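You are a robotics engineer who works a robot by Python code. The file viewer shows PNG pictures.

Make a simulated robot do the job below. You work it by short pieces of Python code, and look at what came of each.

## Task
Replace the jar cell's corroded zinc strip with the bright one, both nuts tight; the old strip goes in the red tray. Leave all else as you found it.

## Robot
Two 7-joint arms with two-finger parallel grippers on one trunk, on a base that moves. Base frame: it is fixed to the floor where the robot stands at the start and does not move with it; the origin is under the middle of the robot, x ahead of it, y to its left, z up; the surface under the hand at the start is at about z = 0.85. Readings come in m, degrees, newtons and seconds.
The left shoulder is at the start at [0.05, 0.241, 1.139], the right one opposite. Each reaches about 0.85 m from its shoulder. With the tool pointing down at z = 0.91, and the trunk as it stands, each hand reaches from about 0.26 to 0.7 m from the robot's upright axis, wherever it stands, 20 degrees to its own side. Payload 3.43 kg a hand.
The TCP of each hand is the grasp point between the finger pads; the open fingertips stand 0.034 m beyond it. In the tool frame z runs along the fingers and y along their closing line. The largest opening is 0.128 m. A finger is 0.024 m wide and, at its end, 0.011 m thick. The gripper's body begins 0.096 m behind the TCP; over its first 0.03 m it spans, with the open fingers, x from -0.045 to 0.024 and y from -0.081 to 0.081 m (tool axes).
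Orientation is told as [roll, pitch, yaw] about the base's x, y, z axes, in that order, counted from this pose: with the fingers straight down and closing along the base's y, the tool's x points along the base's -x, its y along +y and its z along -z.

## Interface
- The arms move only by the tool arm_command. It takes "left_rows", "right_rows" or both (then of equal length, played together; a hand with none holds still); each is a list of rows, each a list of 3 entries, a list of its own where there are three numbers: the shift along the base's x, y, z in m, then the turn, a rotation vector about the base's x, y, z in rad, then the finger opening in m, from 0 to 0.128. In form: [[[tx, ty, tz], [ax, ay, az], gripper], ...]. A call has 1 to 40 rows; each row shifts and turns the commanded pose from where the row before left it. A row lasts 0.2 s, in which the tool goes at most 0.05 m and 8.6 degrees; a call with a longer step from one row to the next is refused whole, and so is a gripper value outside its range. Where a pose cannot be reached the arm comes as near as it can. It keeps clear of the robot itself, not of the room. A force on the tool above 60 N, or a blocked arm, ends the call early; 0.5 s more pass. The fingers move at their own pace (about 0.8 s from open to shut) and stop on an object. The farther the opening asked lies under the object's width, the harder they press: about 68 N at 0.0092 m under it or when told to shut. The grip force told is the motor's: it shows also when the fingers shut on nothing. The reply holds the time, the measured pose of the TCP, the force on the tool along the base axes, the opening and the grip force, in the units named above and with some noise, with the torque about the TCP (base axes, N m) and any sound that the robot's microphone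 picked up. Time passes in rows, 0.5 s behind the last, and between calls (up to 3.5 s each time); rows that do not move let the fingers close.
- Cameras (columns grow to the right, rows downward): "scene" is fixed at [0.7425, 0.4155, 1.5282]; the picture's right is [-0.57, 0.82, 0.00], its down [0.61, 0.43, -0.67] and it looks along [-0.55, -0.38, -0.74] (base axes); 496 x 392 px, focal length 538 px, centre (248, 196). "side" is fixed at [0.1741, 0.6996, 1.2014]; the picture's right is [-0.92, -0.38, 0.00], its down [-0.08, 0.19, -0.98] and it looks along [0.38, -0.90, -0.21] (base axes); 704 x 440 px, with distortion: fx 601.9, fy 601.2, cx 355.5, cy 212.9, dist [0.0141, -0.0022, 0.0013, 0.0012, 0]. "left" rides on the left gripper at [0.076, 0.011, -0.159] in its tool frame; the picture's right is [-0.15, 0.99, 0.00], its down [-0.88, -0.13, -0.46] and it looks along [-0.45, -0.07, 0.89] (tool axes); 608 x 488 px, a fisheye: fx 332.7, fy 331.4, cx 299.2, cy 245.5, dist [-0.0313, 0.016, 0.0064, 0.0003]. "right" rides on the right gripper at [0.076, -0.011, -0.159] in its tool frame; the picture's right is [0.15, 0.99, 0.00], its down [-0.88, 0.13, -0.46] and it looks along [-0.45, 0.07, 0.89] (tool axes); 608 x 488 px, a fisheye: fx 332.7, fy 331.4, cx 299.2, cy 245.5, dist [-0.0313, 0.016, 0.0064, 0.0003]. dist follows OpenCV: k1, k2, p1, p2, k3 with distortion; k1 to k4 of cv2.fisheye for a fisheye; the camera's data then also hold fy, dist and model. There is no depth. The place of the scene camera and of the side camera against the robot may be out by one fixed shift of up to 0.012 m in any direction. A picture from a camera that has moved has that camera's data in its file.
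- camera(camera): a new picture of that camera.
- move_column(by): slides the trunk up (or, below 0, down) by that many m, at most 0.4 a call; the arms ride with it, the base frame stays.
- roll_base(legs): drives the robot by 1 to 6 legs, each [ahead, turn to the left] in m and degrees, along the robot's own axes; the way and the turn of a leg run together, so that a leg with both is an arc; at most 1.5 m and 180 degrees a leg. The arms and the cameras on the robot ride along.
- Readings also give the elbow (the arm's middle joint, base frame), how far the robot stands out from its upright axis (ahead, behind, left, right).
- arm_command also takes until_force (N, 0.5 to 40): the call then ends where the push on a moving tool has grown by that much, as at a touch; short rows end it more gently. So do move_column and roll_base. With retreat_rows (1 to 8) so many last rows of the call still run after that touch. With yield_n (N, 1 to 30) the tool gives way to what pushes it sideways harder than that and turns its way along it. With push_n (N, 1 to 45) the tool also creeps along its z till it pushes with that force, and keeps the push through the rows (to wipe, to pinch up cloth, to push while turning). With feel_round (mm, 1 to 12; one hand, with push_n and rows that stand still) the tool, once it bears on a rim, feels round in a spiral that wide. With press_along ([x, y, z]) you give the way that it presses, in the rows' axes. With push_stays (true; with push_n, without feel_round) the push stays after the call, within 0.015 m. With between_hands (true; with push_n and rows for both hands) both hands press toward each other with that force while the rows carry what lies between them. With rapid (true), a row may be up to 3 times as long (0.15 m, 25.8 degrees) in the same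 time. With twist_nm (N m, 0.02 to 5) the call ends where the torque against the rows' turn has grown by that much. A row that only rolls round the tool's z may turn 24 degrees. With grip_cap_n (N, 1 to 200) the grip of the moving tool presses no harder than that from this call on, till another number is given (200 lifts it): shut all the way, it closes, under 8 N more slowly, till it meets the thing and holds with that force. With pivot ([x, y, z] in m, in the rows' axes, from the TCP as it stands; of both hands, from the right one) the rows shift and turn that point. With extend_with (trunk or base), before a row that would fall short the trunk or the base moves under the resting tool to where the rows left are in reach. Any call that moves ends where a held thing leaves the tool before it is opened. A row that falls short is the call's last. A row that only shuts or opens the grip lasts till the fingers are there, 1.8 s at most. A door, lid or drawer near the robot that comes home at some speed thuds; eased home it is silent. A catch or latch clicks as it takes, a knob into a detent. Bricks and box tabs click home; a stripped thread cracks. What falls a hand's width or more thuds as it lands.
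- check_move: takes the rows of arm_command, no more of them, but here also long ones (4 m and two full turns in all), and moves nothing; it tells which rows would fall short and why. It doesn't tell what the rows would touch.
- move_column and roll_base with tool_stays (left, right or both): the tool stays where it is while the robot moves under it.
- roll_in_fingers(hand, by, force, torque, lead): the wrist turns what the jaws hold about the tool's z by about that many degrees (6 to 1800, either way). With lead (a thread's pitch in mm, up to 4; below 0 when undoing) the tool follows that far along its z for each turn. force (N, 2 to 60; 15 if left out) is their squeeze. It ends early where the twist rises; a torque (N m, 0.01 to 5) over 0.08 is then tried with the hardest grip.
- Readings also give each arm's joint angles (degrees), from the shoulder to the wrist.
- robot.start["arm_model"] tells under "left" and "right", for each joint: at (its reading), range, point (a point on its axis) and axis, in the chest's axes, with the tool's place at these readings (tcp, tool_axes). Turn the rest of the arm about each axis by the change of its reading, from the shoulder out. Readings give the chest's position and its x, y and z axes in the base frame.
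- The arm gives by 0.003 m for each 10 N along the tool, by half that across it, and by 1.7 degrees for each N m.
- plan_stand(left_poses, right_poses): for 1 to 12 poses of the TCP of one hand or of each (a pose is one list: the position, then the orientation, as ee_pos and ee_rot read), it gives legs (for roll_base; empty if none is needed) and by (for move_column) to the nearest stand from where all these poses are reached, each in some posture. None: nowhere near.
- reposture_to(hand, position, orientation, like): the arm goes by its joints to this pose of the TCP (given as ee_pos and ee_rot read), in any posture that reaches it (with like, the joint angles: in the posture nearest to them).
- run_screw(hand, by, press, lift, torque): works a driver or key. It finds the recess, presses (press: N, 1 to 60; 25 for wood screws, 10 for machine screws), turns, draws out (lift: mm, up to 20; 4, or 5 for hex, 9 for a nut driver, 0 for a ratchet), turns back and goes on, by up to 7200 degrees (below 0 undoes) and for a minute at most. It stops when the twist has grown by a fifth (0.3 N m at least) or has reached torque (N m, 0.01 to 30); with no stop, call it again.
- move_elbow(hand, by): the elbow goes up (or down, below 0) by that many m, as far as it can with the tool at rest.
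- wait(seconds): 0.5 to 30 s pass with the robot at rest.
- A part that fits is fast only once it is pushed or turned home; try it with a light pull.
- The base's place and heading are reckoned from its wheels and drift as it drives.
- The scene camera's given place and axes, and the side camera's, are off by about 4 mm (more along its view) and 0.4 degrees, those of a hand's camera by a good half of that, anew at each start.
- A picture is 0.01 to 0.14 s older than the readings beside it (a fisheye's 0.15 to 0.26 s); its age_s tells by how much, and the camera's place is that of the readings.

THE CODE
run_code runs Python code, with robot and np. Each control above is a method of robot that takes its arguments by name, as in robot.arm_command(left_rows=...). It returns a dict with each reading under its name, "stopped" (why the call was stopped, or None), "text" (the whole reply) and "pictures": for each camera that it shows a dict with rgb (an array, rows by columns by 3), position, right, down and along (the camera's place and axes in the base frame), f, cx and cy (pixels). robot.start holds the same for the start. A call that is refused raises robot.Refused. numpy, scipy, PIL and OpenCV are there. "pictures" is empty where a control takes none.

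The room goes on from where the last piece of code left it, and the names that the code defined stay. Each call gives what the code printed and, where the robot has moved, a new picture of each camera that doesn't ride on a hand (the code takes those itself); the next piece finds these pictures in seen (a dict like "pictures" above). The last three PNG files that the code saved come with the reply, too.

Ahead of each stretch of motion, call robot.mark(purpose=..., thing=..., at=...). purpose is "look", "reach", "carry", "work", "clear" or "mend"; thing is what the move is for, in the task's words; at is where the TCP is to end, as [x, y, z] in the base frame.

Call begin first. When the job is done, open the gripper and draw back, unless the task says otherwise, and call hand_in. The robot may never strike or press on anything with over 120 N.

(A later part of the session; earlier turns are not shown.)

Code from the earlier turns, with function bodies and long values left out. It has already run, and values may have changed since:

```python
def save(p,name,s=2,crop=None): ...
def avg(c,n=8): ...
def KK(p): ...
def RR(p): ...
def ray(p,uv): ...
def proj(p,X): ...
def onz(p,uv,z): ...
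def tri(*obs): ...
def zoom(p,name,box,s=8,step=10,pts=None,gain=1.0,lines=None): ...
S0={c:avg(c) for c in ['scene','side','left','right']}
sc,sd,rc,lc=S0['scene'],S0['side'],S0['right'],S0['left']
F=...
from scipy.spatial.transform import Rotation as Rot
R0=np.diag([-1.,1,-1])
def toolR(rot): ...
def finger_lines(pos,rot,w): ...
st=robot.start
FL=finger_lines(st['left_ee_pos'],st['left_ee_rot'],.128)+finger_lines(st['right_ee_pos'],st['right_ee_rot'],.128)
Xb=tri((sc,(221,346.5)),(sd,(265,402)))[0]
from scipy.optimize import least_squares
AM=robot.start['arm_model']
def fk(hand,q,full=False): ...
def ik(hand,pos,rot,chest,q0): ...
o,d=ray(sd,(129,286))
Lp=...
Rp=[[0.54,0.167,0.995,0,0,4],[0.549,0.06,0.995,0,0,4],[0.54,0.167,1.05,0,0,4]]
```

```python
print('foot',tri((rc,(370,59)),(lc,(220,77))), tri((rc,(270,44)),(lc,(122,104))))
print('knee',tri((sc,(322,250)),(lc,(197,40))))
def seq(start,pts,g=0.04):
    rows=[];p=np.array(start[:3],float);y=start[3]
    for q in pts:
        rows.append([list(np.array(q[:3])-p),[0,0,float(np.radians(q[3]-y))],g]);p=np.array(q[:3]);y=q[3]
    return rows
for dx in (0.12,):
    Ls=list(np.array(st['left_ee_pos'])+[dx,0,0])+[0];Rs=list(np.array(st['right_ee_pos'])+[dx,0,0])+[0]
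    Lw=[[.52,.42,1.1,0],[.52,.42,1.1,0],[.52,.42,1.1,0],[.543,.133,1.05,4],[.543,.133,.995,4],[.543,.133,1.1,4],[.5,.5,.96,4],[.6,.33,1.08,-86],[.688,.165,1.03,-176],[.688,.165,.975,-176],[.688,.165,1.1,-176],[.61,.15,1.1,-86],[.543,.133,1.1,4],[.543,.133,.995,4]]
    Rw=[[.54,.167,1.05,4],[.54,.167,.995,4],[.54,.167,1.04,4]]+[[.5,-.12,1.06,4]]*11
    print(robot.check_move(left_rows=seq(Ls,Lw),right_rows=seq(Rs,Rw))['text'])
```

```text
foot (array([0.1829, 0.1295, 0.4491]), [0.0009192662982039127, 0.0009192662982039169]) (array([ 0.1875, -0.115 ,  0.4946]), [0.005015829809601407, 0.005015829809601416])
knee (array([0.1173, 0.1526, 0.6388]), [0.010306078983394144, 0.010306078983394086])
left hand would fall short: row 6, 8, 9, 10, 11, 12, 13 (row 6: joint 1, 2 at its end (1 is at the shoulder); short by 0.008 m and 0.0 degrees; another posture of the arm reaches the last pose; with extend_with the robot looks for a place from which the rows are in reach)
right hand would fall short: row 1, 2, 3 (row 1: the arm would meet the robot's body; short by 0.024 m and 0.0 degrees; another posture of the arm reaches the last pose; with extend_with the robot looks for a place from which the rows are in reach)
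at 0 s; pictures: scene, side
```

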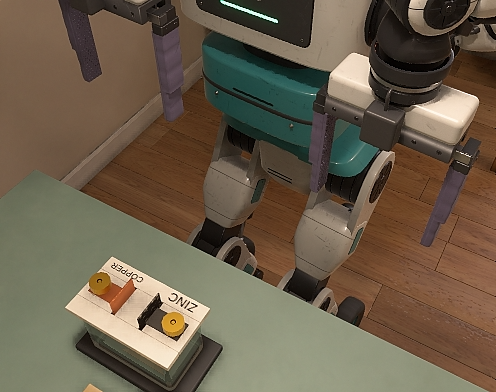

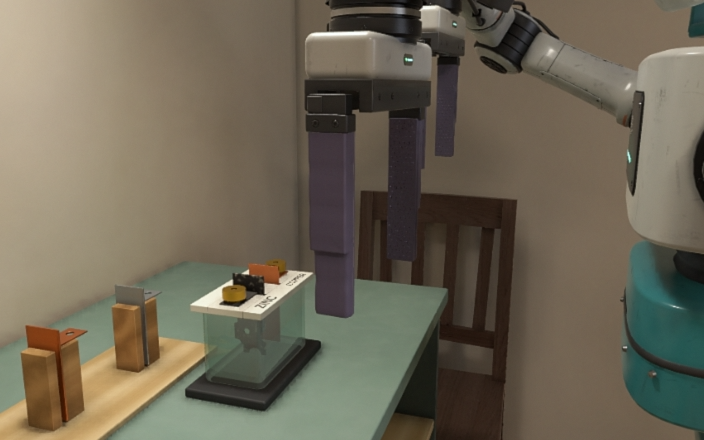

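```python
def tf(W,bx,by,h,dz=0):
    c,s=np.cos(np.radians(h)),np.sin(np.radians(h))
    return [[c*(w[0]-bx)+s*(w[1]-by),-s*(w[0]-bx)+c*(w[1]-by),w[2]-dz,w[3]-h] for w in W]
Ls=list(st['left_ee_pos'])+[0];Rs=list(st['right_ee_pos'])+[0]
for b in [(0.12,0.01,10,0),(0.12,0.016,15,0),(0.12,0.016,15,0.06),(0.11,0.06,5,0),(0.11,0.06,5,0.06),(0.11,0.09,4,0),(0.11,0.09,4,0.06),(0.11,0.12,4,0.06)]:
    print(b,robot.check_move(left_rows=seq(Ls,tf(Lw,*b)),right_rows=seq(Rs,tf(Rw,*b)))['text'].replace('; with extend_with the robot looks for a place from which the rows are in reach',''))
    ch=np.array([0,0,1.1386]);q=np.array([90,50,-80,90,-80,90,-140.])
    for w in tf(Lw,*b)[2:]:
        q,e=ik('left',w[:3],[0,0,w[3]],ch,q)
        if b==(0.11,0.09,4,0.06) or e>1: print('   ',np.round(w,3),q.round(0),round(e,1))
```

```text
(0.12, 0.01, 10, 0) left hand would fall short: row 4, 5, 6, 7, 8, 9, 10, 11, 12, 13, 14 (row 4: joint 1, 2 at its end (1 is at the shoulder); short by 0.096 m and 2.0 degrees; another posture of the arm reaches the last pose)
    [  0.528   0.232   1.08  -96.   ] [ 153.   27. -147.  123.  -94.   48. -172.] 140.6
    [   0.586    0.054    1.03  -186.   ] [  97.   -2. -147.    2. -164. -105. -172.] 148.2
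    [   0.586    0.054    0.975 -186.   ] [  91.   -2. -147.    2. -164. -102. -172.] 153.3
    [   0.586    0.054    1.1   -186.   ] [ 104.   -3. -147.    2. -164. -110. -168.] 141.1
    [  0.507   0.053   1.1   -96.   ] [ 111.   -4. -147.   14. -164. -115.  -70.] 147.0
    [ 0.438  0.048  1.1   -6.   ] [ 170.   -9. -147.  106. -164.  -46.   19.] 116.9
    [ 0.438  0.048  0.995 -6.   ] [ 170.  -23. -147.  118. -164.  -26.   20.] 93.4
(0.12, 0.016, 15, 0) left hand would fall short: row 4, 5, 6, 7, 8, 9, 10, 11, 12, 13, 14 (row 4: joint 1, 2 at its end (1 is at the shoulder); short by 0.157 m and 2.0 degrees; the last pose is in reach with the trunk moved by 0.05 m)
    [   0.545    0.179    1.08  -101.   ] [ 152.   20. -147.  120.  -96.   40. -172.] 141.4
    [   0.587   -0.003    1.03  -191.   ] [ 119.    2. -147.   50. -164.  -69. -172.] 141.6
    [   0.587   -0.003    0.975 -191.   ] [ 117.    3. -147.   60. -164.  -56. -172.] 146.7
    [   0.587   -0.003    1.1   -191.   ] [ 120.   -1. -147.   37. -164.  -84. -172.] 135.0
    [   0.508    0.003    1.1   -101.   ] [ 143.    3. -147.   79. -164.  -60.  -84.] 125.1
    [  0.439   0.004   1.1   -11.   ] [ 170.  -14. -147.  101. -164.  -49.   16.] 89.5
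    [  0.439   0.004   0.995 -11.   ] [ 169.  -23. -147.  112. -164.  -32.   16.] 75.3
(0.12, 0.016, 15, 0.06) left hand would fall short: row 4, 5, 6, 7, 8, 9, 10, 11, 12, 13, 14 (row 4: joint 1, 2 at its end (1 is at the shoulder); short by 0.146 m and 2.0 degrees; another posture of the arm reaches the last pose)
    [   0.545    0.179    1.02  -101.   ] [ 144.   20. -147.  119.  -99.   40. -172.] 125.4
    [   0.587   -0.003    0.97  -191.   ] [ 117.    4. -147.   61. -164.  -55. -172.] 147.1
    [   0.587   -0.003    0.915 -191.   ] [ 114.    4. -147.   68. -164.  -42. -172.] 151.8
    [   0.587   -0.003    1.04  -191.   ] [ 119.    1. -147.   49. -164.  -72. -172.] 140.6
    [   0.508    0.003    1.04  -101.   ] [ 143.    4. -147.   94. -164.  -36.  -91.] 127.2
    [  0.439   0.004   1.04  -11.   ] [ 170.  -21. -147.  107. -164.  -39.   16.] 79.5
    [  0.439   0.004   0.935 -11.   ] [ 162.  -23. -147.  116. -164.  -21.   15.] 79.4
(0.11, 0.06, 5, 0) left hand would fall short: row 4, 5, 6, 7, 8, 9, 10, 11, 12, 13, 14 (row 4: joint 1, 2 at its end (1 is at the shoulder); short by 0.102 m and 1.0 degrees; another posture of the arm reaches the last pose)
    [  0.512   0.226   1.08  -91.   ] [ 107.   40.  -82.  108.  -90.  105. -172.] 126.5
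    [   0.585    0.054    1.03  -181.   ] [  96.   -2. -147.    2. -164. -105. -169.] 148.3
    [   0.585    0.054    0.975 -181.   ] [  91.   -2. -147.    2. -164. -101. -172.] 152.4
    [   0.585    0.054    1.1   -181.   ] [ 104.   -3. -147.    2. -164. -110. -163.] 141.1
    [  0.506   0.046   1.1   -91.   ] [ 111.   -5. -147.   14. -164. -115.  -64.] 145.8
    [ 0.438  0.035  1.1   -1.   ] [ 170.  -10. -147.  105. -164.  -47.   24.] 108.2
    [ 0.438  0.035  0.995 -1.   ] [ 170.  -23. -147.  116. -164.  -28.   25.] 87.0
(0.11, 0.06, 5, 0.06) left hand would fall short: row 4, 5, 6, 7, 8, 9, 10, 11, 12, 13, 14 (row 4: joint 1, 2 at its end (1 is at the shoulder); short by 0.095 m and 2.0 degrees; another posture of the arm reaches the last pose)
    [  0.512   0.226   1.02  -91.   ] [ 147.   27. -147.  122.  -93.   48. -172.] 114.2
    [   0.585    0.054    0.97  -181.   ] [ 110.    9. -147.   50. -164.  -68. -172.] 153.6
    [   0.585    0.054    0.915 -181.   ] [ 109.   11. -147.   62. -164.  -50. -172.] 155.9
    [   0.585    0.054    1.04  -181.   ] [  98.   -2. -147.    2. -164. -106. -168.] 147.4
    [  0.506   0.046   1.04  -91.   ] [ 100.   -6. -147.    6. -164. -115.  -69.] 157.6
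    [ 0.438  0.035  1.04  -1.   ] [ 170.  -18. -147.  112. -164.  -35.   24.] 95.9
    [ 0.438  0.035  0.935 -1.   ] [ 165.  -23. -147.  121. -164.  -17.   24.] 88.9
(0.11, 0.09, 4, 0) left hand would fall short: row 4, 5, 6, 7, 8, 9, 10, 11, 12, 13, 14 (row 4: joint 1, 2 at its end (1 is at the shoulder); short by 0.123 m and 1.0 degrees; the last pose is in reach with the trunk moved by 0.05 m)
    [  0.506   0.205   1.08  -90.   ] [ 100.   36.  -72.  105.  -90.  112. -172.] 116.1
    [   0.582    0.034    1.03  -180.   ] [ 119.    8. -147.   56. -164.  -66. -172.] 145.5
    [   0.582    0.034    0.975 -180.   ] [ 117.   10. -147.   66. -164.  -52. -172.] 147.9
    [   0.582    0.034    1.1   -180.   ] [ 104.   -5. -147.    2. -164. -109. -160.] 139.4
    [  0.503   0.025   1.1   -90.   ] [ 140.    6. -147.   77. -164.  -64.  -74.] 133.3
    [0.435 0.013 1.1   0.   ] [ 170.  -13. -147.  102. -164.  -50.   26.] 92.5
    [0.435 0.013 0.995 0.   ] [ 170.  -23. -147.  113. -164.  -31.   27.] 75.7
(0.11, 0.09, 4, 0.06) left hand would fall short: row 4, 5, 6, 7, 8, 9, 10, 11, 12, 13, 14 (row 4: joint 1, 2 at its end (1 is at the shoulder); short by 0.116 m and 1.0 degrees; another posture of the arm reaches the last pose)
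    [ 0.432  0.301  1.04  -4.   ] [ 101.   58.  -79.  103.  -79.  109. -137.] 0.0
    [0.435 0.013 0.99  0.   ] [  97.   14.  -83.   91.  -83.   98. -102.] 0.0
    [0.435 0.013 0.935 0.   ] [  92.   15.  -87.   93.  -87.   93. -102.] 0.0
    [0.435 0.013 1.04  0.   ] [ 102.   13.  -80.   88.  -79.  103. -103.] 0.0
    [0.418 0.382 0.9   0.   ] [  89.   73.  -90.  107.  -90.   90. -146.] 0.0
    [  0.506   0.205   1.02  -90.   ] [ 130.   36. -122.  117.  -90.   72. -172.] 108.2
    [   0.582    0.034    0.97  -180.   ] [ 117.   10. -147.   66. -164.  -51. -172.] 148.1
    [   0.582    0.034    0.915 -180.   ] [ 114.   11. -147.   74. -164.  -36. -172.] 149.5
    [   0.582    0.034    1.04  -180.   ] [ 119.    8. -147.   54. -164.  -69. -172.] 145.0
    [  0.503   0.025   1.04  -90.   ] [ 141.    9. -147.   96. -164.  -36.  -83.] 135.8
    [0.435 0.013 1.04  0.   ] [ 170.  -20. -147.  108. -164.  -39.   27.] 81.6
    [0.435 0.013 0.935 0.   ] [ 163.  -23. -147.  117. -164.  -20.   26.] 79.5
(0.11, 0.12, 4, 0.06) left hand would fall short: row 4, 5, 6, 7, 8, 9, 10, 11, 12, 13, 14 (row 4: joint 1, 2 at its end (1 is at the shoulder); short by 0.146 m and 2.0 degrees; no clear posture reaches the last pose from here; it does with the base -0.1 m ahead and 0.0 to the left; it does with the tool turned by [-15.0, 0.0, 0.0] degrees about the base axes)
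    [  0.503   0.175   1.02  -90.   ] [ 116.   35. -104.  112.  -90.   85. -172.] 101.2
    [   0.58     0.005    0.97  -180.   ] [ 121.    7. -147.   74. -164.  -41. -172.] 139.9
    [   0.58     0.005    0.915 -180.   ] [ 117.    7. -147.   79. -164.  -29. -172.] 141.1
    [   0.58     0.005    1.04  -180.   ] [ 125.    6. -147.   64. -164.  -57. -172.] 137.9
    [  0.501  -0.005   1.04  -90.   ] [ 150.   -2. -147.  100. -164.  -32.  -75.] 121.6
    [ 0.433 -0.017  1.04   0.   ] [ 170.  -23. -147.  104. -164.  -43.   28.] 66.1
    [ 0.433 -0.017  0.935  0.   ] [ 159.  -23. -147.  112. -164.  -24.   26.] 69.2
at 0 s; pictures: scene, side
```

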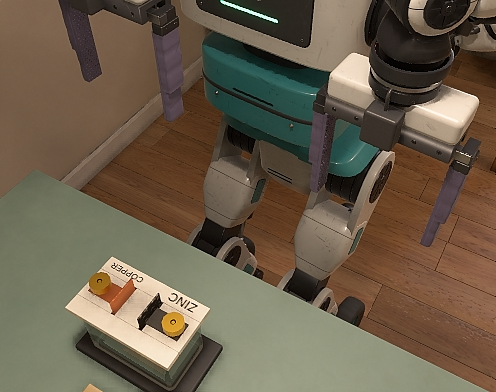

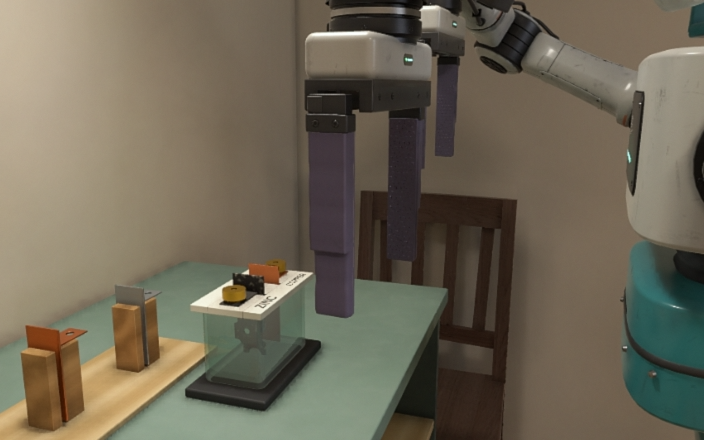

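```python
Lw=[[.52,.42,1.1,4],[.543,.133,1.05,4],[.543,.133,.995,4],[.543,.133,1.1,4],[.5,.5,.96,30],[.6,.33,1.08,94],[.688,.165,1.03,184],[.688,.165,.975,184],[.688,.165,1.1,184],[.61,.15,1.1,94],[.543,.133,1.1,4],[.543,.133,.995,4]]
for b in [(0.124,0.012,11,0),(0.124,0.012,11,0.06)]:
    ch=np.array([0,0,1.1386]);q=np.array([100,55,-80,90,-80,90,-140.]);print(b)
    for w in tf(Lw,*b):
        q,e=ik('left',w[:3],[0,0,w[3]],ch,q);print('   ',np.round(w,3),q.round(0),round(e,1))
    Rw=[[.54,.18,1.07,4],[.54,.18,.995,4],[.54,.18,.995,94],[.54,.18,.995,-50]]
    print(robot.check_move(left_rows=seq(Ls,tf(Lw[:1]*4,*b)),right_rows=seq(Rs,tf(Rw,*b)))['text'])
```

```text
(0.124, 0.012, 11, 0)
    [ 0.467  0.325  1.1   -7.   ] [ 110.   53.  -82.   87.  -78.  114. -149.] 0.0
    [ 0.434  0.039  1.05  -7.   ] [ 106.   18.  -83.   90.  -75.  101. -112.] 0.0
    [ 0.434  0.039  0.995 -7.   ] [ 101.   19.  -87.   94.  -79.   96. -111.] 0.0
    [ 0.434  0.039  1.1   -7.   ] [ 110.   16.  -81.   85.  -71.  106. -114.] 0.0
    [ 0.462  0.407  0.96  19.   ] [  99.   67.  -91.   93.  -86.   97. -135.] 0.0
    [ 0.528  0.221  1.08  83.   ] [111.  34. -91.  74. -76. 105. -55.] 0.0
    [  0.583   0.043   1.03  173.   ] [106.   1. -97.  43. -74.  97.  35.] 0.0
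    [  0.583   0.043   0.975 173.   ] [101.   3. -99.  48. -76.  92.  37.] 0.0
    [  0.583   0.043   1.1   173.   ] [112.  -6. -95.  28. -73. 106.  28.] 0.0
    [ 0.503  0.043  1.1   83.   ] [111.  11. -85.  66. -74. 106. -38.] 0.0
    [ 0.434  0.039  1.1   -7.   ] [ 107.   15.  -75.   85.  -75.  110. -113.] 0.0
    [ 0.434  0.039  0.995 -7.   ] [  97.   19.  -81.   94.  -83.  100. -110.] 0.0
right hand would fall short: row 3, 4 (row 3: joint 7 at its end (1 is at the shoulder); short by 0.0 m and 13.0 degrees; another posture of the arm reaches the last pose; with extend_with the robot looks for a place from which the rows are in reach)
(0.124, 0.012, 11, 0.06)
    [ 0.467  0.325  1.04  -7.   ] [ 104.   57.  -84.   94.  -81.  107. -148.] 0.0
    [ 0.434  0.039  0.99  -7.   ] [  99.   19.  -86.   95.  -80.   96. -111.] 0.0
    [ 0.434  0.039  0.935 -7.   ] [  94.   20.  -90.   97.  -86.   91. -110.] 0.0
    [ 0.434  0.039  1.04  -7.   ] [ 104.   18.  -83.   91.  -76.  101. -112.] 0.0
    [ 0.462  0.407  0.9   19.   ] [  92.   68.  -93.   94.  -89.   89. -135.] 0.0
    [ 0.528  0.221  1.02  83.   ] [105.  37. -91.  80. -80.  99. -53.] 0.0
    [  0.583   0.043   0.97  173.   ] [100.   3. -96.  49. -79.  92.  38.] 0.0
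    [  0.583   0.043   0.915 173.   ] [ 95.   4. -98.  51. -81.  87.  39.] 0.0
    [  0.583   0.043   1.04  173.   ] [106.   0. -94.  41. -77.  99.  34.] 0.0
    [ 0.503  0.043  1.04  83.   ] [105.  13. -87.  73. -78. 100. -35.] 0.0
    [ 0.434  0.039  1.04  -7.   ] [ 101.   18.  -79.   91.  -79.  104. -111.] 0.0
    [ 0.434  0.039  0.935 -7.   ] [  92.   20.  -86.   97.  -88.   94. -110.] 0.0
right hand would fall short: row 3, 4 (row 3: joint 7 at its end (1 is at the shoulder); short by 0.0 m and 13.0 degrees; another posture of the arm reaches the last pose; with extend_with the robot looks for a place from which the rows are in reach)
at 0 s; pictures: scene, side
```

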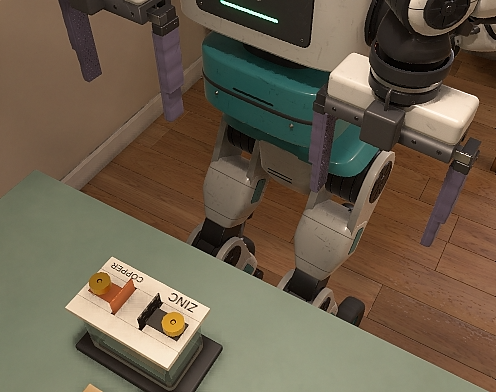

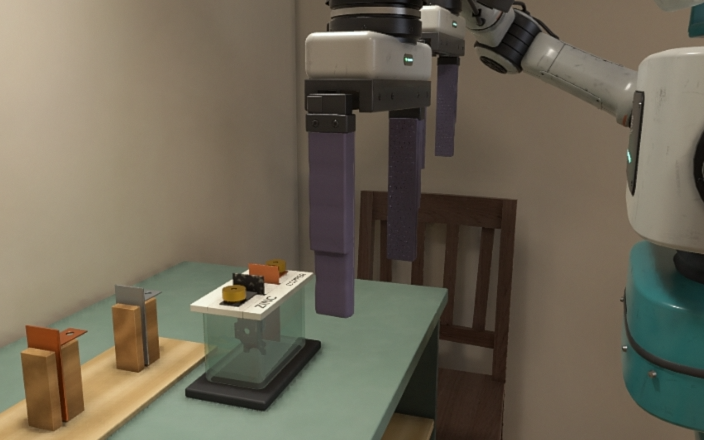

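```python
robot.mark(purpose="reach",thing="zinc nut of the jar cell",at=[0.49,0.06,1.186])
r=robot.move_column(by=0.05); print(r['stopped'])
S1={c:avg(c,4) for c in ['left','right']}
r=robot.roll_base(legs=[[0.122,11]]); print(r['text'])
last=r
S2={c:avg(c) for c in ['scene','side','left','right']}; st2=r
save(S2['left'],'l.png');save(S2['right'],'r.png')
```

```text
None
clock: 6.4
left_ee_pos: [0.3798, 0.3536, 1.1328]
left_ee_rot: [0.0, -0.1, 9.3]
left_contact_force: [-0.1, -0.5, -0.2]
left_torque: [-0.03, -0.03, -0.06]
left_grip_width: 0.1279
left_grip_force: 0.1
left_joint angles: [-10.2, 123.8, 33.2, 121.3, -51.4, 88.4, -136.2]
left_elbow: [0.125, 0.5116, 1.3667]
right_ee_pos: [0.4773, 0.0482, 1.1866]
right_ee_rot: [0.1, 0.0, 9.4]
right_contact_force: [-0.3, 0.6, -0.2]
right_torque: [0.0, 0.0, -0.02]
right_grip_width: 0.128
right_grip_force: 0.1
right_joint angles: [113.1, 14.4, -74.0, 91.7, -65.5, 109.6, -95.2]
right_elbow: [0.4848, -0.2344, 1.3122]
trunk travel left (down, up): [-0.36, 0.041]
robot x, y, heading: [0.1092, 0.0081, 9.2]
stands out: [0.417, 0.28, 0.567, 0.362]
chest position: [0.1077, 0.0084, 1.1884]
chest axes: [[0.9866, 0.1633, 0.0], [-0.1633, 0.9866, 0.0], [0.0, 0.0, 1.0]]
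stops so far: 1
stopped in leg 1: the robot was blocked (the scanner: something stands in the base's way); the commanded pose is now the measured one
at 6 s; pictures: scene, side, l.png, r.png
```

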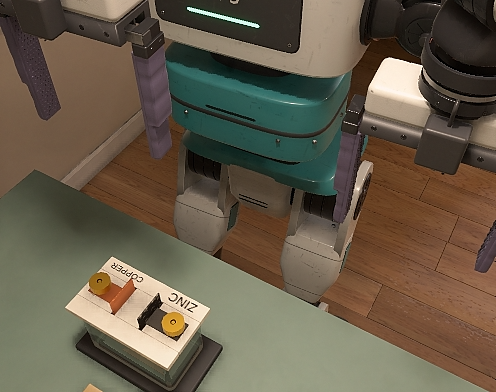

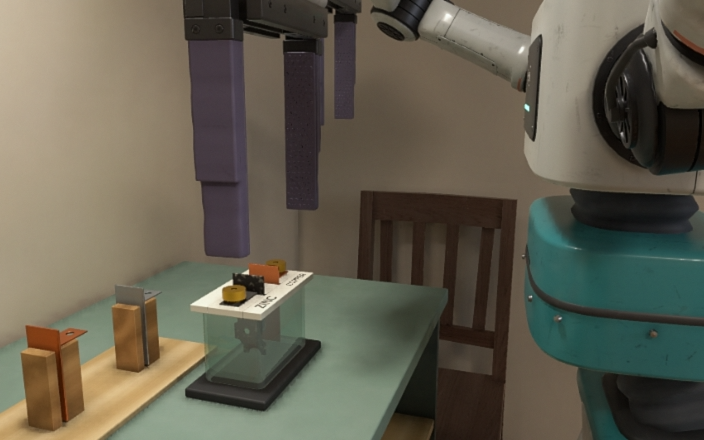

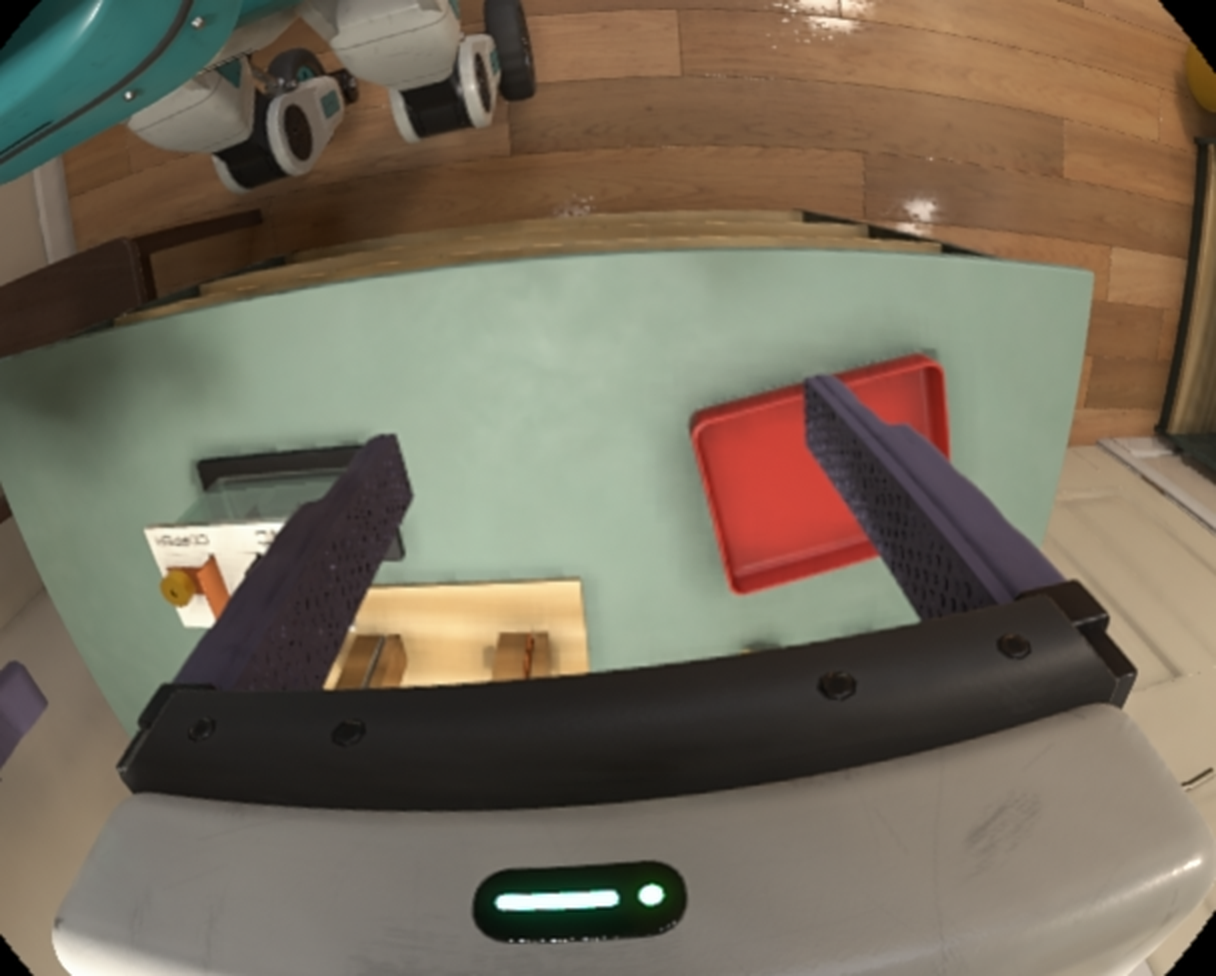

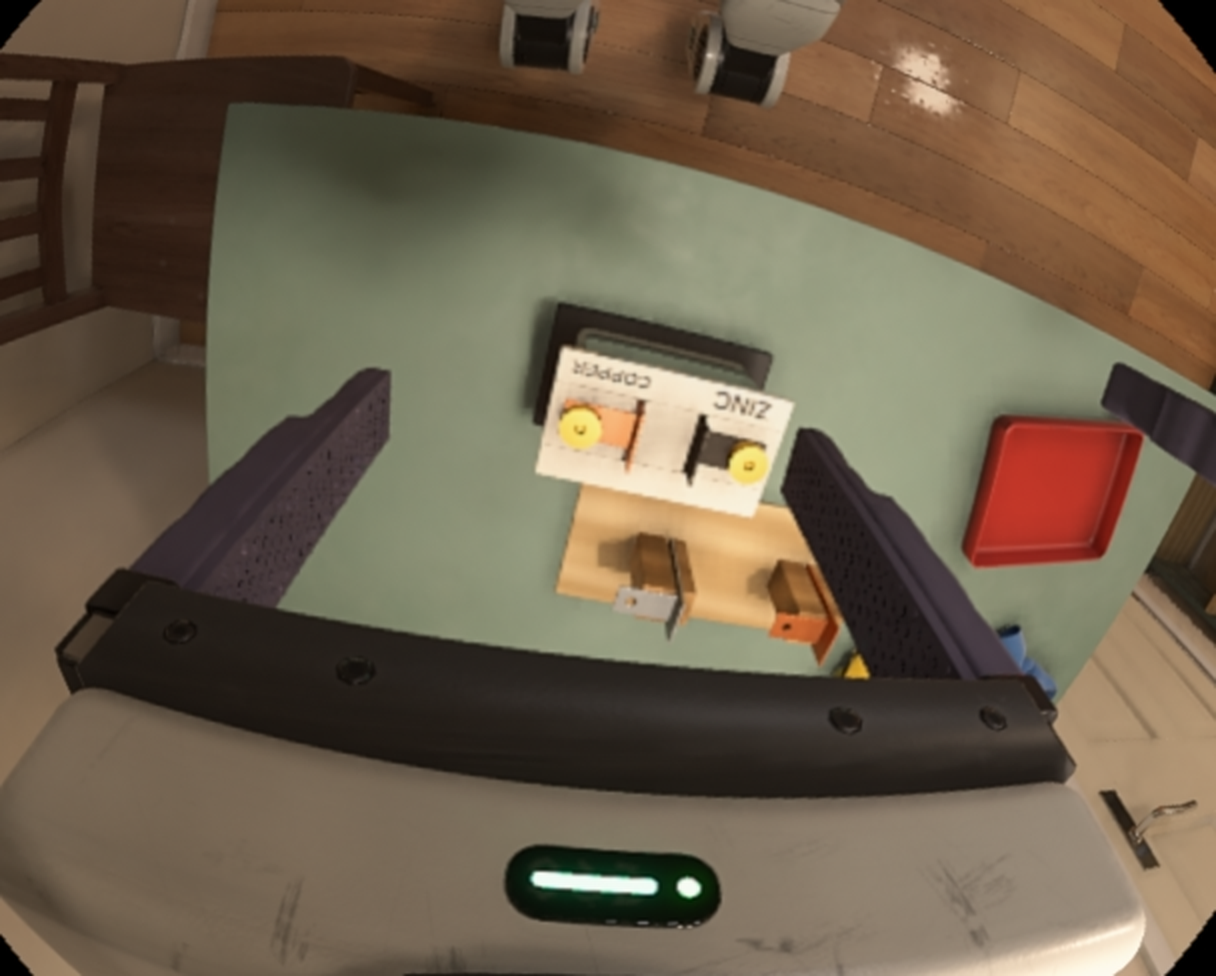

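```python
Ls=list(last['left_ee_pos'])+[last['left_ee_rot'][2]];Rs=list(last['right_ee_pos'])+[last['right_ee_rot'][2]]
Rw=[[.54,.17,1.07,4],[.54,.17,.995,4],[.54,.17,.995,-60],[.54,.17,.995,60]]
print(robot.check_move(left_rows=seq(Ls,Lw[:1]*4),right_rows=seq(Rs,Rw))['text'])
print(robot.check_move(right_rows=seq(Rs,Rw))['text'])
b=(0.1077,0.0084,9.3,0.05);q=np.array([100,55,-80,90,-80,90,-140.])
for w in tf(Lw,*b):
    q,e=ik('left',w[:3],[0,0,w[3]],ch,q);print('   ',np.round(w,3),q.round(0),round(e,1))
zoom(S2['right'],'c.png',(260,160,430,340),7)
FL=finger_lines(st2['left_ee_pos'],st2['left_ee_rot'],.128)+finger_lines(st2['right_ee_pos'],st2['right_ee_rot'],.128)
zoom(S2['side'],'a.png',(190,90,370,280),6,lines=FL,gain=1.5)
```

```text
every row is in reach
every row is in reach
    [ 0.473  0.34   1.05  -5.3  ] [ 105.   56.  -84.   90.  -81.  108. -150.] 0.0
    [ 0.45   0.053  1.    -5.3  ] [ 100.   20.  -85.   92.  -80.   98. -113.] 0.0
    [ 0.45   0.053  0.945 -5.3  ] [  95.   21.  -89.   94.  -85.   93. -112.] 0.0
    [ 0.45   0.053  1.05  -5.3  ] [ 105.   19.  -83.   88.  -76.  102. -114.] 0.0
    [ 0.467  0.422  0.91  20.7  ] [  93.   68.  -92.   92.  -89.   90. -136.] 0.0
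    [ 0.538  0.238  1.03  84.7  ] [105.  37. -91.  76. -80. 101. -55.] 0.0
    [  0.598   0.061   0.98  174.7  ] [100.   3. -95.  43. -80.  94.  35.] 0.0
    [  0.598   0.061   0.925 174.7  ] [ 95.   4. -97.  46. -82.  89.  36.] 0.0
    [  0.598   0.061   1.05  174.7  ] [106.  -1. -94.  34. -78. 101.  30.] 0.0
    [ 0.519  0.059  1.05  84.7  ] [105.  14. -86.  69. -79. 102. -38.] 0.0
    [ 0.45   0.053  1.05  -5.3  ] [ 102.   19.  -79.   88.  -79.  105. -113.] 0.0
    [ 0.45   0.053  0.945 -5.3  ] [  92.   21.  -85.   94.  -87.   95. -112.] 0.0
at 6 s; pictures: scene, side, c.png, a.png
```

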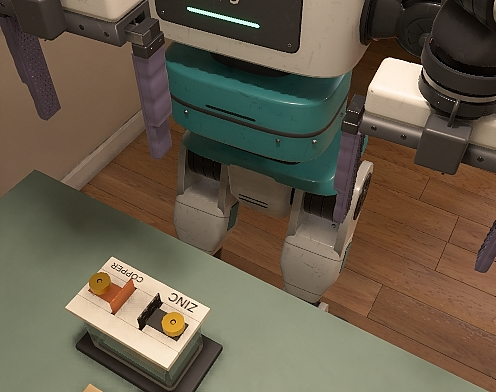

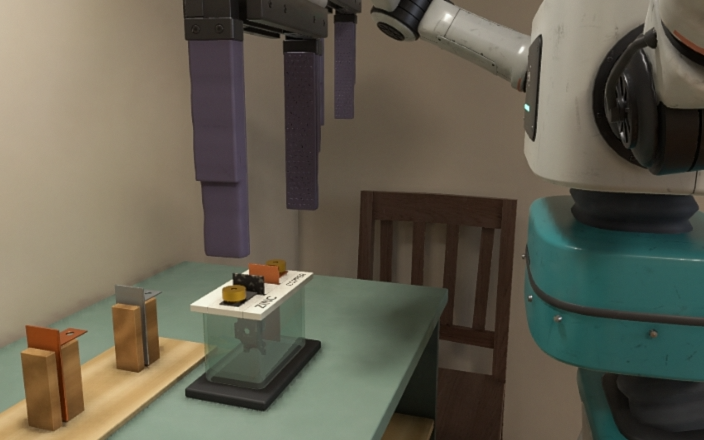

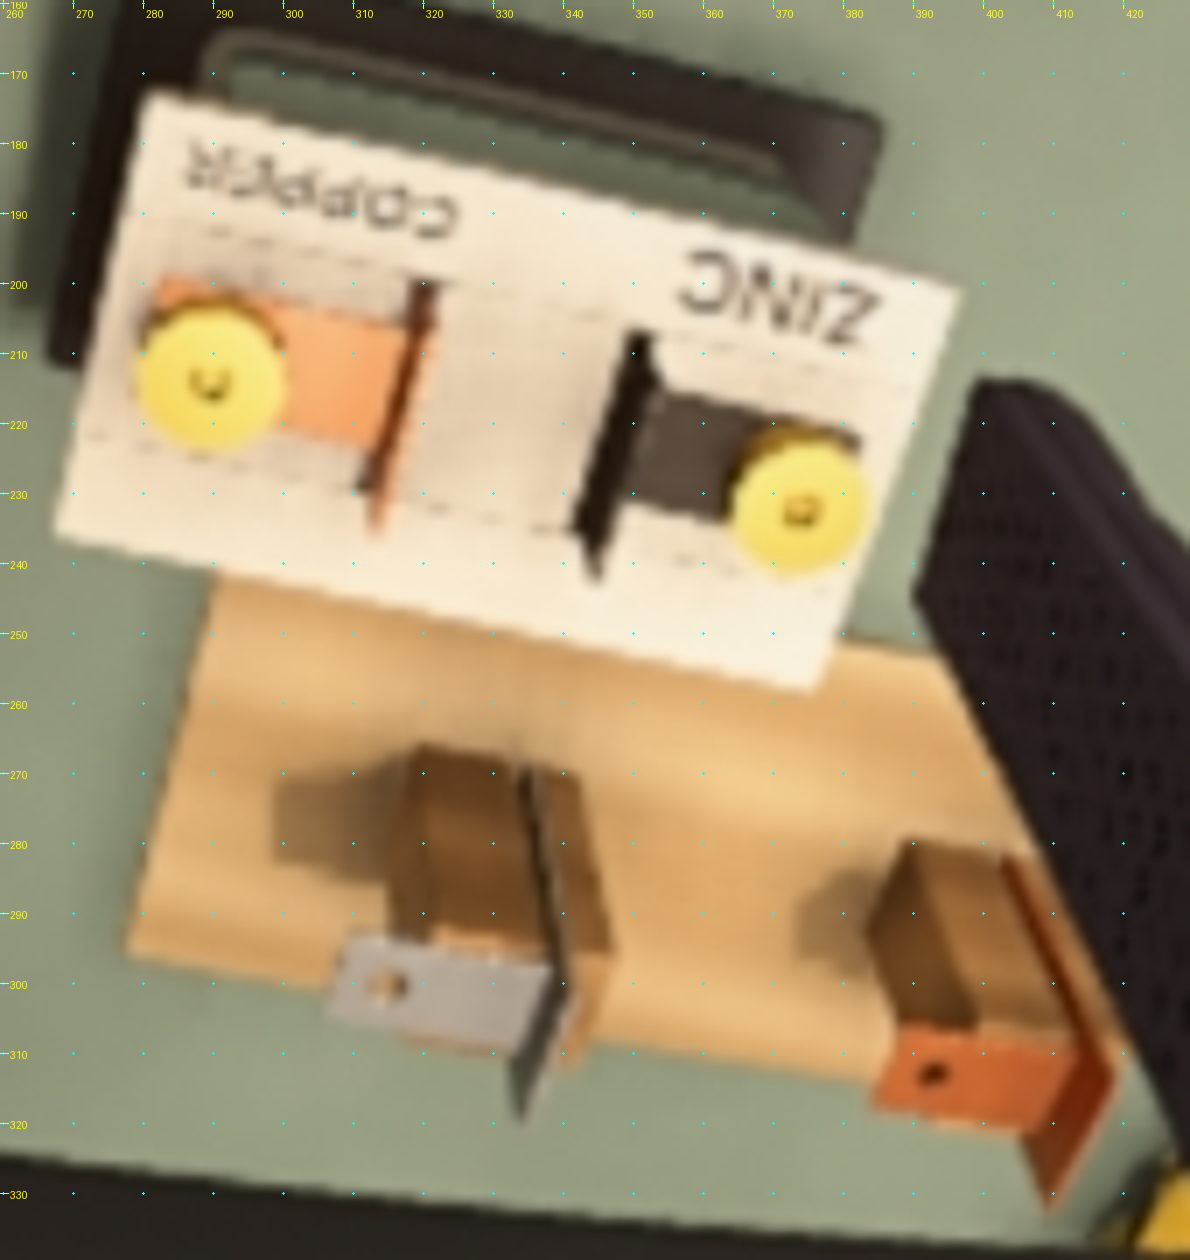

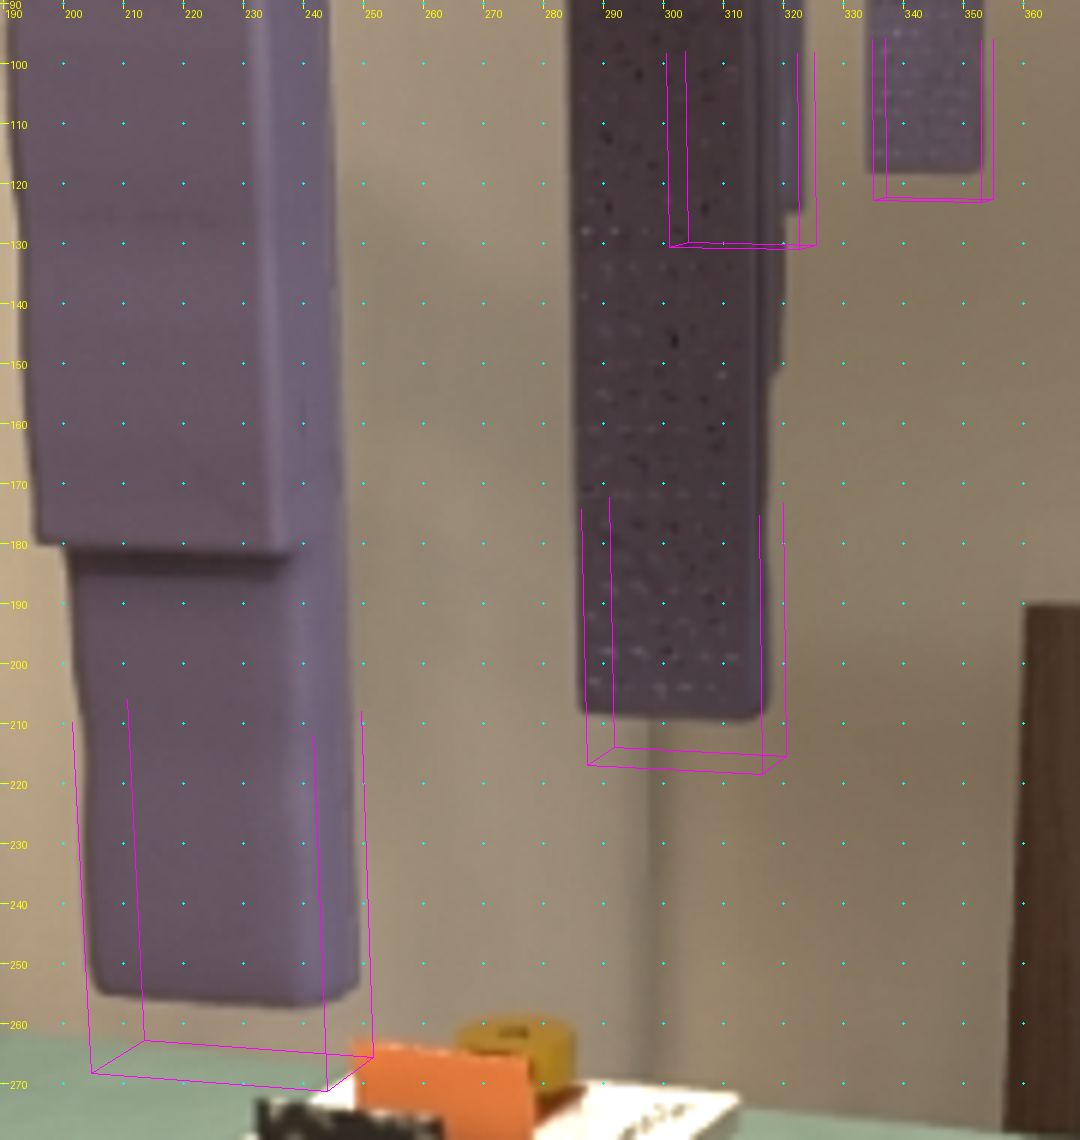

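```python
r2=S2['right']
print('znut',onz(r2,(374.1,232.4),.973),'cnut',onz(r2,(289.8,214.2),.973))
print('lid',[onz(r2,uv,.9575) for uv in [(280.3,172.2),(397.2,201),(376,258.7),(267,236.3)]])
print('spare',onz(r2,(334.2,320.3),.9565),onz(r2,(341.3,301),.9565),onz(r2,(314.8,300.4),.9365))
print(robot.check_move(left_rows=seq(Ls,Lw),right_rows=seq(Rs,[[.5,-.14,1.1,4]]*len(Lw)))['text'])
```

```text
znut [0.5377 0.1681 0.973 ] cnut [0.5469 0.0606 0.973 ]
lid [array([0.5042, 0.0352, 0.9575]), array([0.493 , 0.1859, 0.9575]), array([0.579 , 0.1927, 0.9575]), array([0.5913, 0.043 , 0.9575])]
spare [0.698  0.1767 0.9565] [0.6603 0.1733 0.9565] [0.6844 0.1415 0.9365]
left hand would fall short: row 2, 3, 4, 5, 7, 8, 9, 10, 11, 12 (row 2: joint 1, 2 at its end (1 is at the shoulder); short by 0.087 m and 0.0 degrees; another posture of the arm reaches the last pose; with extend_with the robot looks for a place from which the rows are in reach)
at 6 s; pictures: scene, side
```

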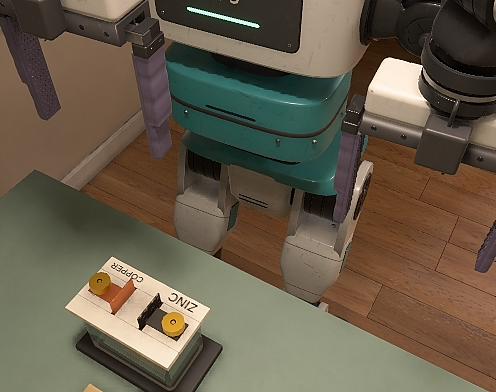

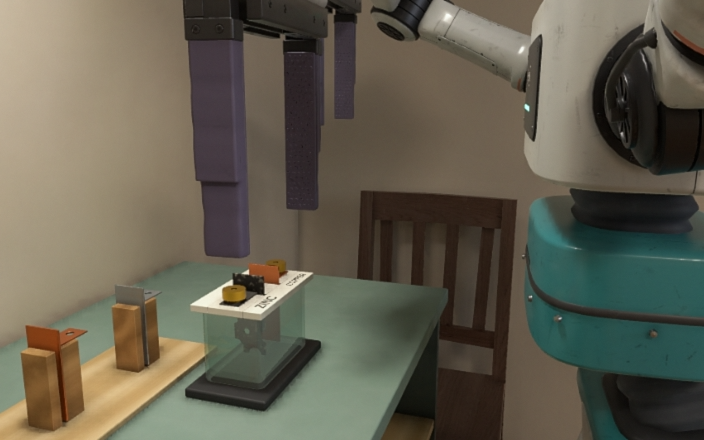

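```python
from scipy.interpolate import PchipInterpolator
def read(n=6):
    rs=[robot.camera(camera='scene') for i in range(n)]
    return rs
def pose(hand,r=None):
    r=r or last; return np.array(r[hand+'_ee_pos'],float),np.array(r[hand+'_ee_rot'],float)
CMD={}
def sync(hand):
    p,e=pose(hand); CMD[hand]=(p,Rot.from_euler('xyz',e,degrees=True))
def plan(hand,way,dyaw,grip,v=0.16,n=None,level=None,yawspan=(0,1)):
    """way: waypoints after the commanded pose; dyaw in degrees; smooth start and stop"""
    p0,Rc=CMD[hand]
    W=np.array([p0]+[np.array(w,float) for w in way]);d=np.r_[0,np.cumsum(np.linalg.norm(np.diff(W,axis=0),axis=1)+1e-9)]
    f=PchipInterpolator(d/d[-1],W)
    if n is None: n=int(max(2,np.ceil(d[-1]/(v*0.2))+1,np.ceil(abs(dyaw)/(yawspan[1]-yawspan[0])/6.3)))
    w=np.minimum(1,np.minimum(np.arange(n)+.7,n-np.arange(n)-.3)/max(1,min(3,n/3)));s=np.r_[0,np.cumsum(w)/w.sum()]
    Pp=f(s);ya=np.clip((s-yawspan[0])/(yawspan[1]-yawspan[0]),0,1)*np.radians(dyaw)
    lv=np.zeros(3) if level is None else np.array(level)
    rows=[[list(map(float,Pp[i+1]-Pp[i])),list(map(float,np.array([0,0,ya[i+1]-ya[i]])+lv*(s[i+1]-s[i]))),float(grip(s[i+1]) if callable(grip) else grip)] for i in range(n)]
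    return rows
def run(left=None,right=None,quiet=False,**kw):
    global last
    a={}
    if left is not None: a['left_rows']=left
    if right is not None: a['right_rows']=right
    r=robot.arm_command(**a,**kw); last=r
    for h,rows in (('left',left),('right',right)):
        if rows is None: continue
        p,Rc=CMD[h]
        for q in rows: p=p+np.array(q[0]);Rc=Rot.from_rotvec(q[1])*Rc
        CMD[h]=(p,Rc)
        if r['stopped'] or 'push_n' in kw or 'yield_n' in kw: sync(h)
        if not quiet: print(h,'cmd',p,'pos',r[h+'_ee_pos'],r[h+'_ee_rot'],'F',r[h+'_contact_force'],'T',r[h+'_torque'],'w',r[h+'_grip_width'],r[h+'_grip_force'],'q',r[h+'_joint angles'])
    ex=[l for l in r['text'].split('\n') if not l.startswith(('left_','right_','trunk travel','robot x','stands','chest axes'))]
    if not quiet or r['stopped']: print(ex)
    return r
robot.mark(purpose="reach",thing="corroded zinc strip",at=[0.52,0.42,1.11])
r=robot.reposture_to(hand='left',position=[0.52,0.42,1.11],orientation=[0,0,4.6],like=[100,56,-80,90,-81,108,-150]);last=r
print(r['text'])
if not r['stopped']:
    sync('left');sync('right')
    robot.mark(purpose="reach",thing="zinc nut",at=[0.5377,0.1681,1.03])
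    run(right=plan('right',[[0.53,0.155,1.10],[0.5377,0.1681,1.03]],4.6-last['right_ee_rot'][2],0.037))
    S3={c:avg(c) for c in ['scene','side','left','right']}; st3=last
    save(S3['left'],'l.png');save(S3['right'],'r.png')
```

```text
clock: 10.6
left_ee_pos: [0.52, 0.4213, 1.1097]
left_ee_rot: [-0.4, 0.0, 4.6]
left_contact_force: [-0.9, -0.7, -0.4]
left_torque: [0.03, -0.02, -0.02]
left_grip_width: 0.1279
left_grip_force: 0.1
left_joint angles: [106.2, 55.8, -84.1, 89.0, -80.5, 109.2, -149.5]
left_elbow: [0.2573, 0.5291, 1.246]
right_ee_pos: [0.4773, 0.0481, 1.1865]
right_ee_rot: [0.1, 0.0, 9.5]
right_contact_force: [0.3, 0.3, 0.5]
right_torque: [0.0, 0.03, 0.0]
right_grip_width: 0.128
right_grip_force: 0.0
right_joint angles: [113.4, 14.5, -74.4, 91.7, -65.3, 109.3, -95.3]
right_elbow: [0.4786, -0.2343, 1.3128]
trunk travel left (down, up): [-0.36, 0.041]
robot x, y, heading: [0.1092, 0.0081, 9.2]
stands out: [0.522, 0.28, 0.55, 0.362]
chest position: [0.1077, 0.0083, 1.1882]
chest axes: [[0.9866, 0.1633, 0.0], [-0.1633, 0.9866, 0.0001], [0.0001, -0.0001, 1.0]]
stops so far: 1
right cmd [0.5377 0.1681 1.03  ] pos [0.5382, 0.1686, 1.0282] [-0.1, 0.0, 4.5] F [1.7, -0.4, -0.1] T [-0.02, 0.03, 0.0] w 0.0372 0.0 q [103.3, -4.8, -93.6, 69.4, -75.9, 90.5, -101.3]
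['clock: 12.6', "right joints allow a turn about the tool's z of: [280.0, -70.0]", 'chest position: [0.1077, 0.0084, 1.1883]', 'stops so far: 1']
at 13 s; pictures: scene, side, l.png, r.png
```

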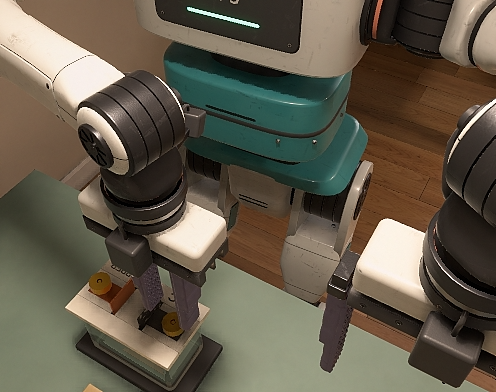

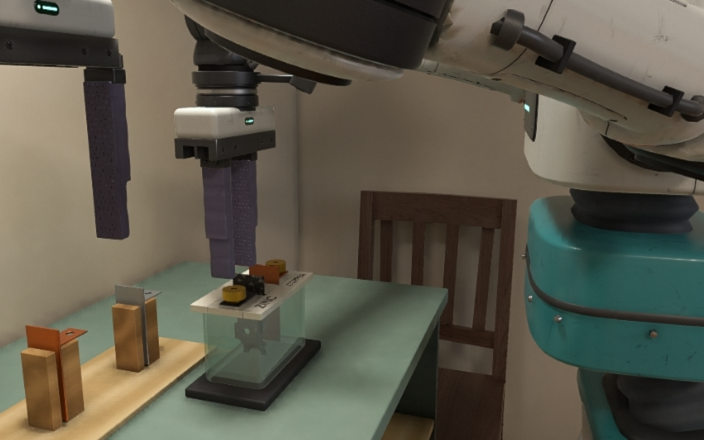

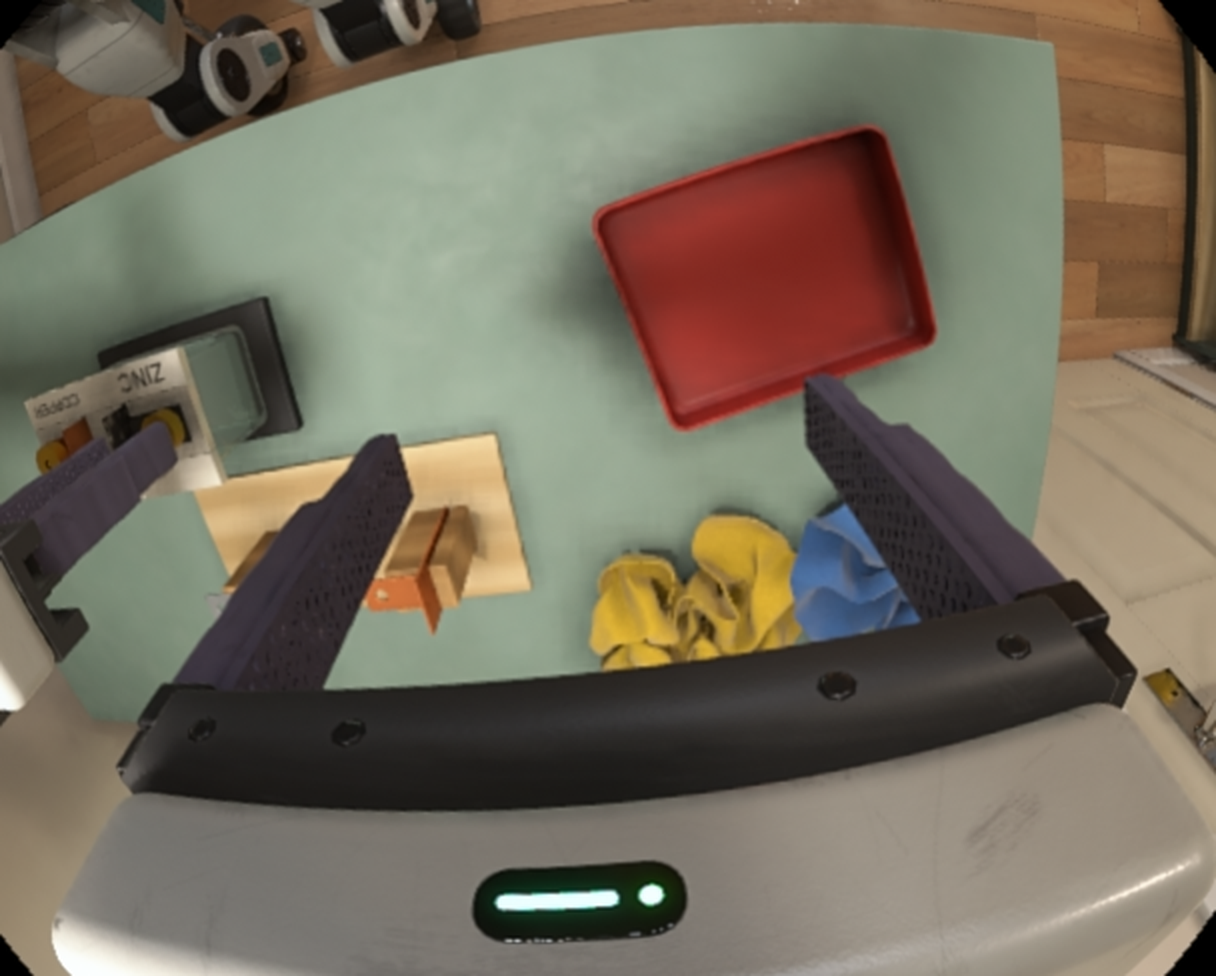

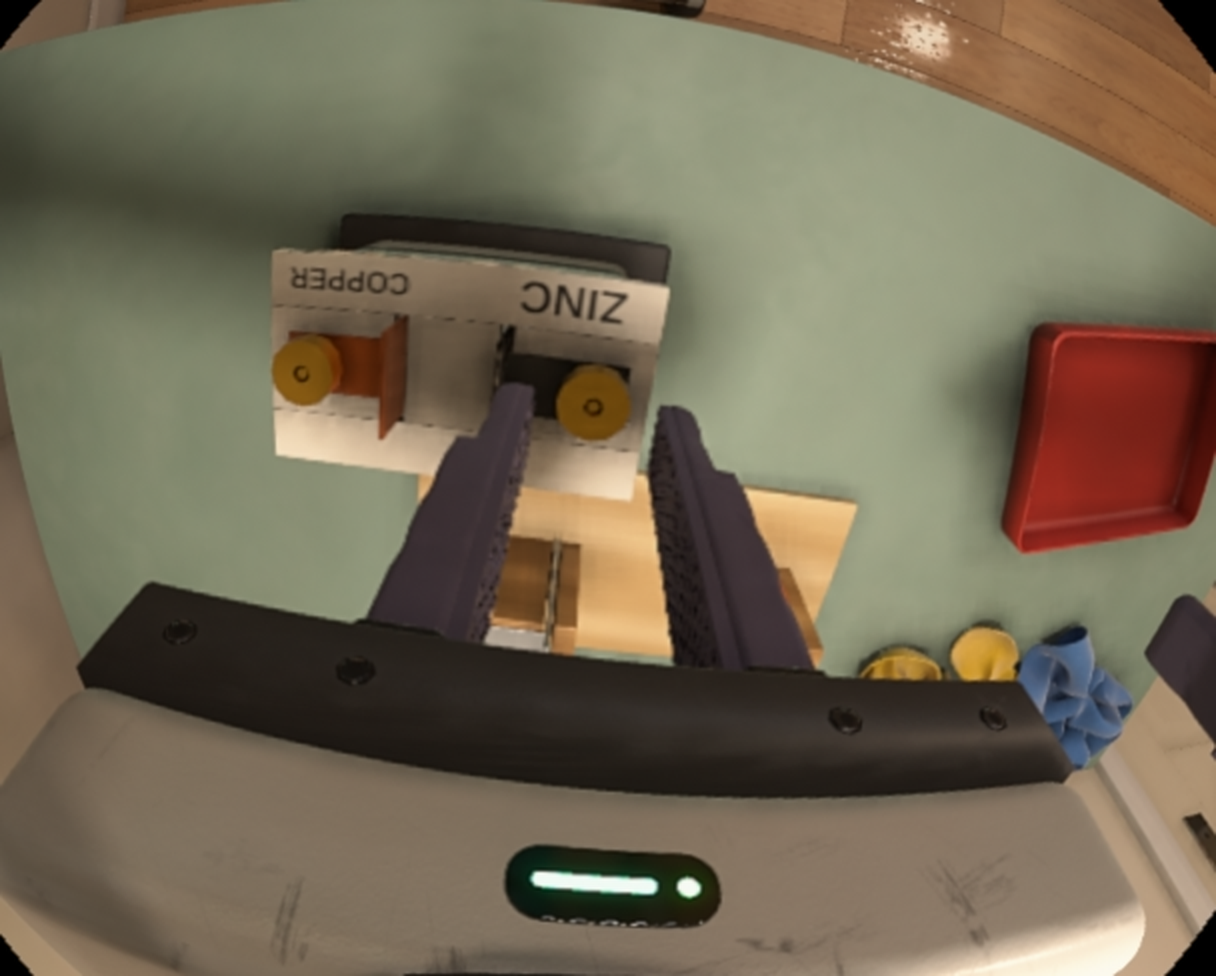

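```python
print(robot.camera(camera='right').keys())
FL=finger_lines(st3['right_ee_pos'],st3['right_ee_rot'],st3['right_grip_width'])
zoom(S3['right'],'a.png',(230,130,370,270),9,gain=1.6,lines=FL)
zoom(S3['side'],'b.png',(195,245,295,320),12,gain=1.8)
zoom(S3['scene'],'c.png',(125,275,215,350),12,gain=1.8)
```

```text
dict_keys(['stopped', 'text', 'taken', 'pictures'])
at 13 s; pictures: a.png, b.png, c.png
```

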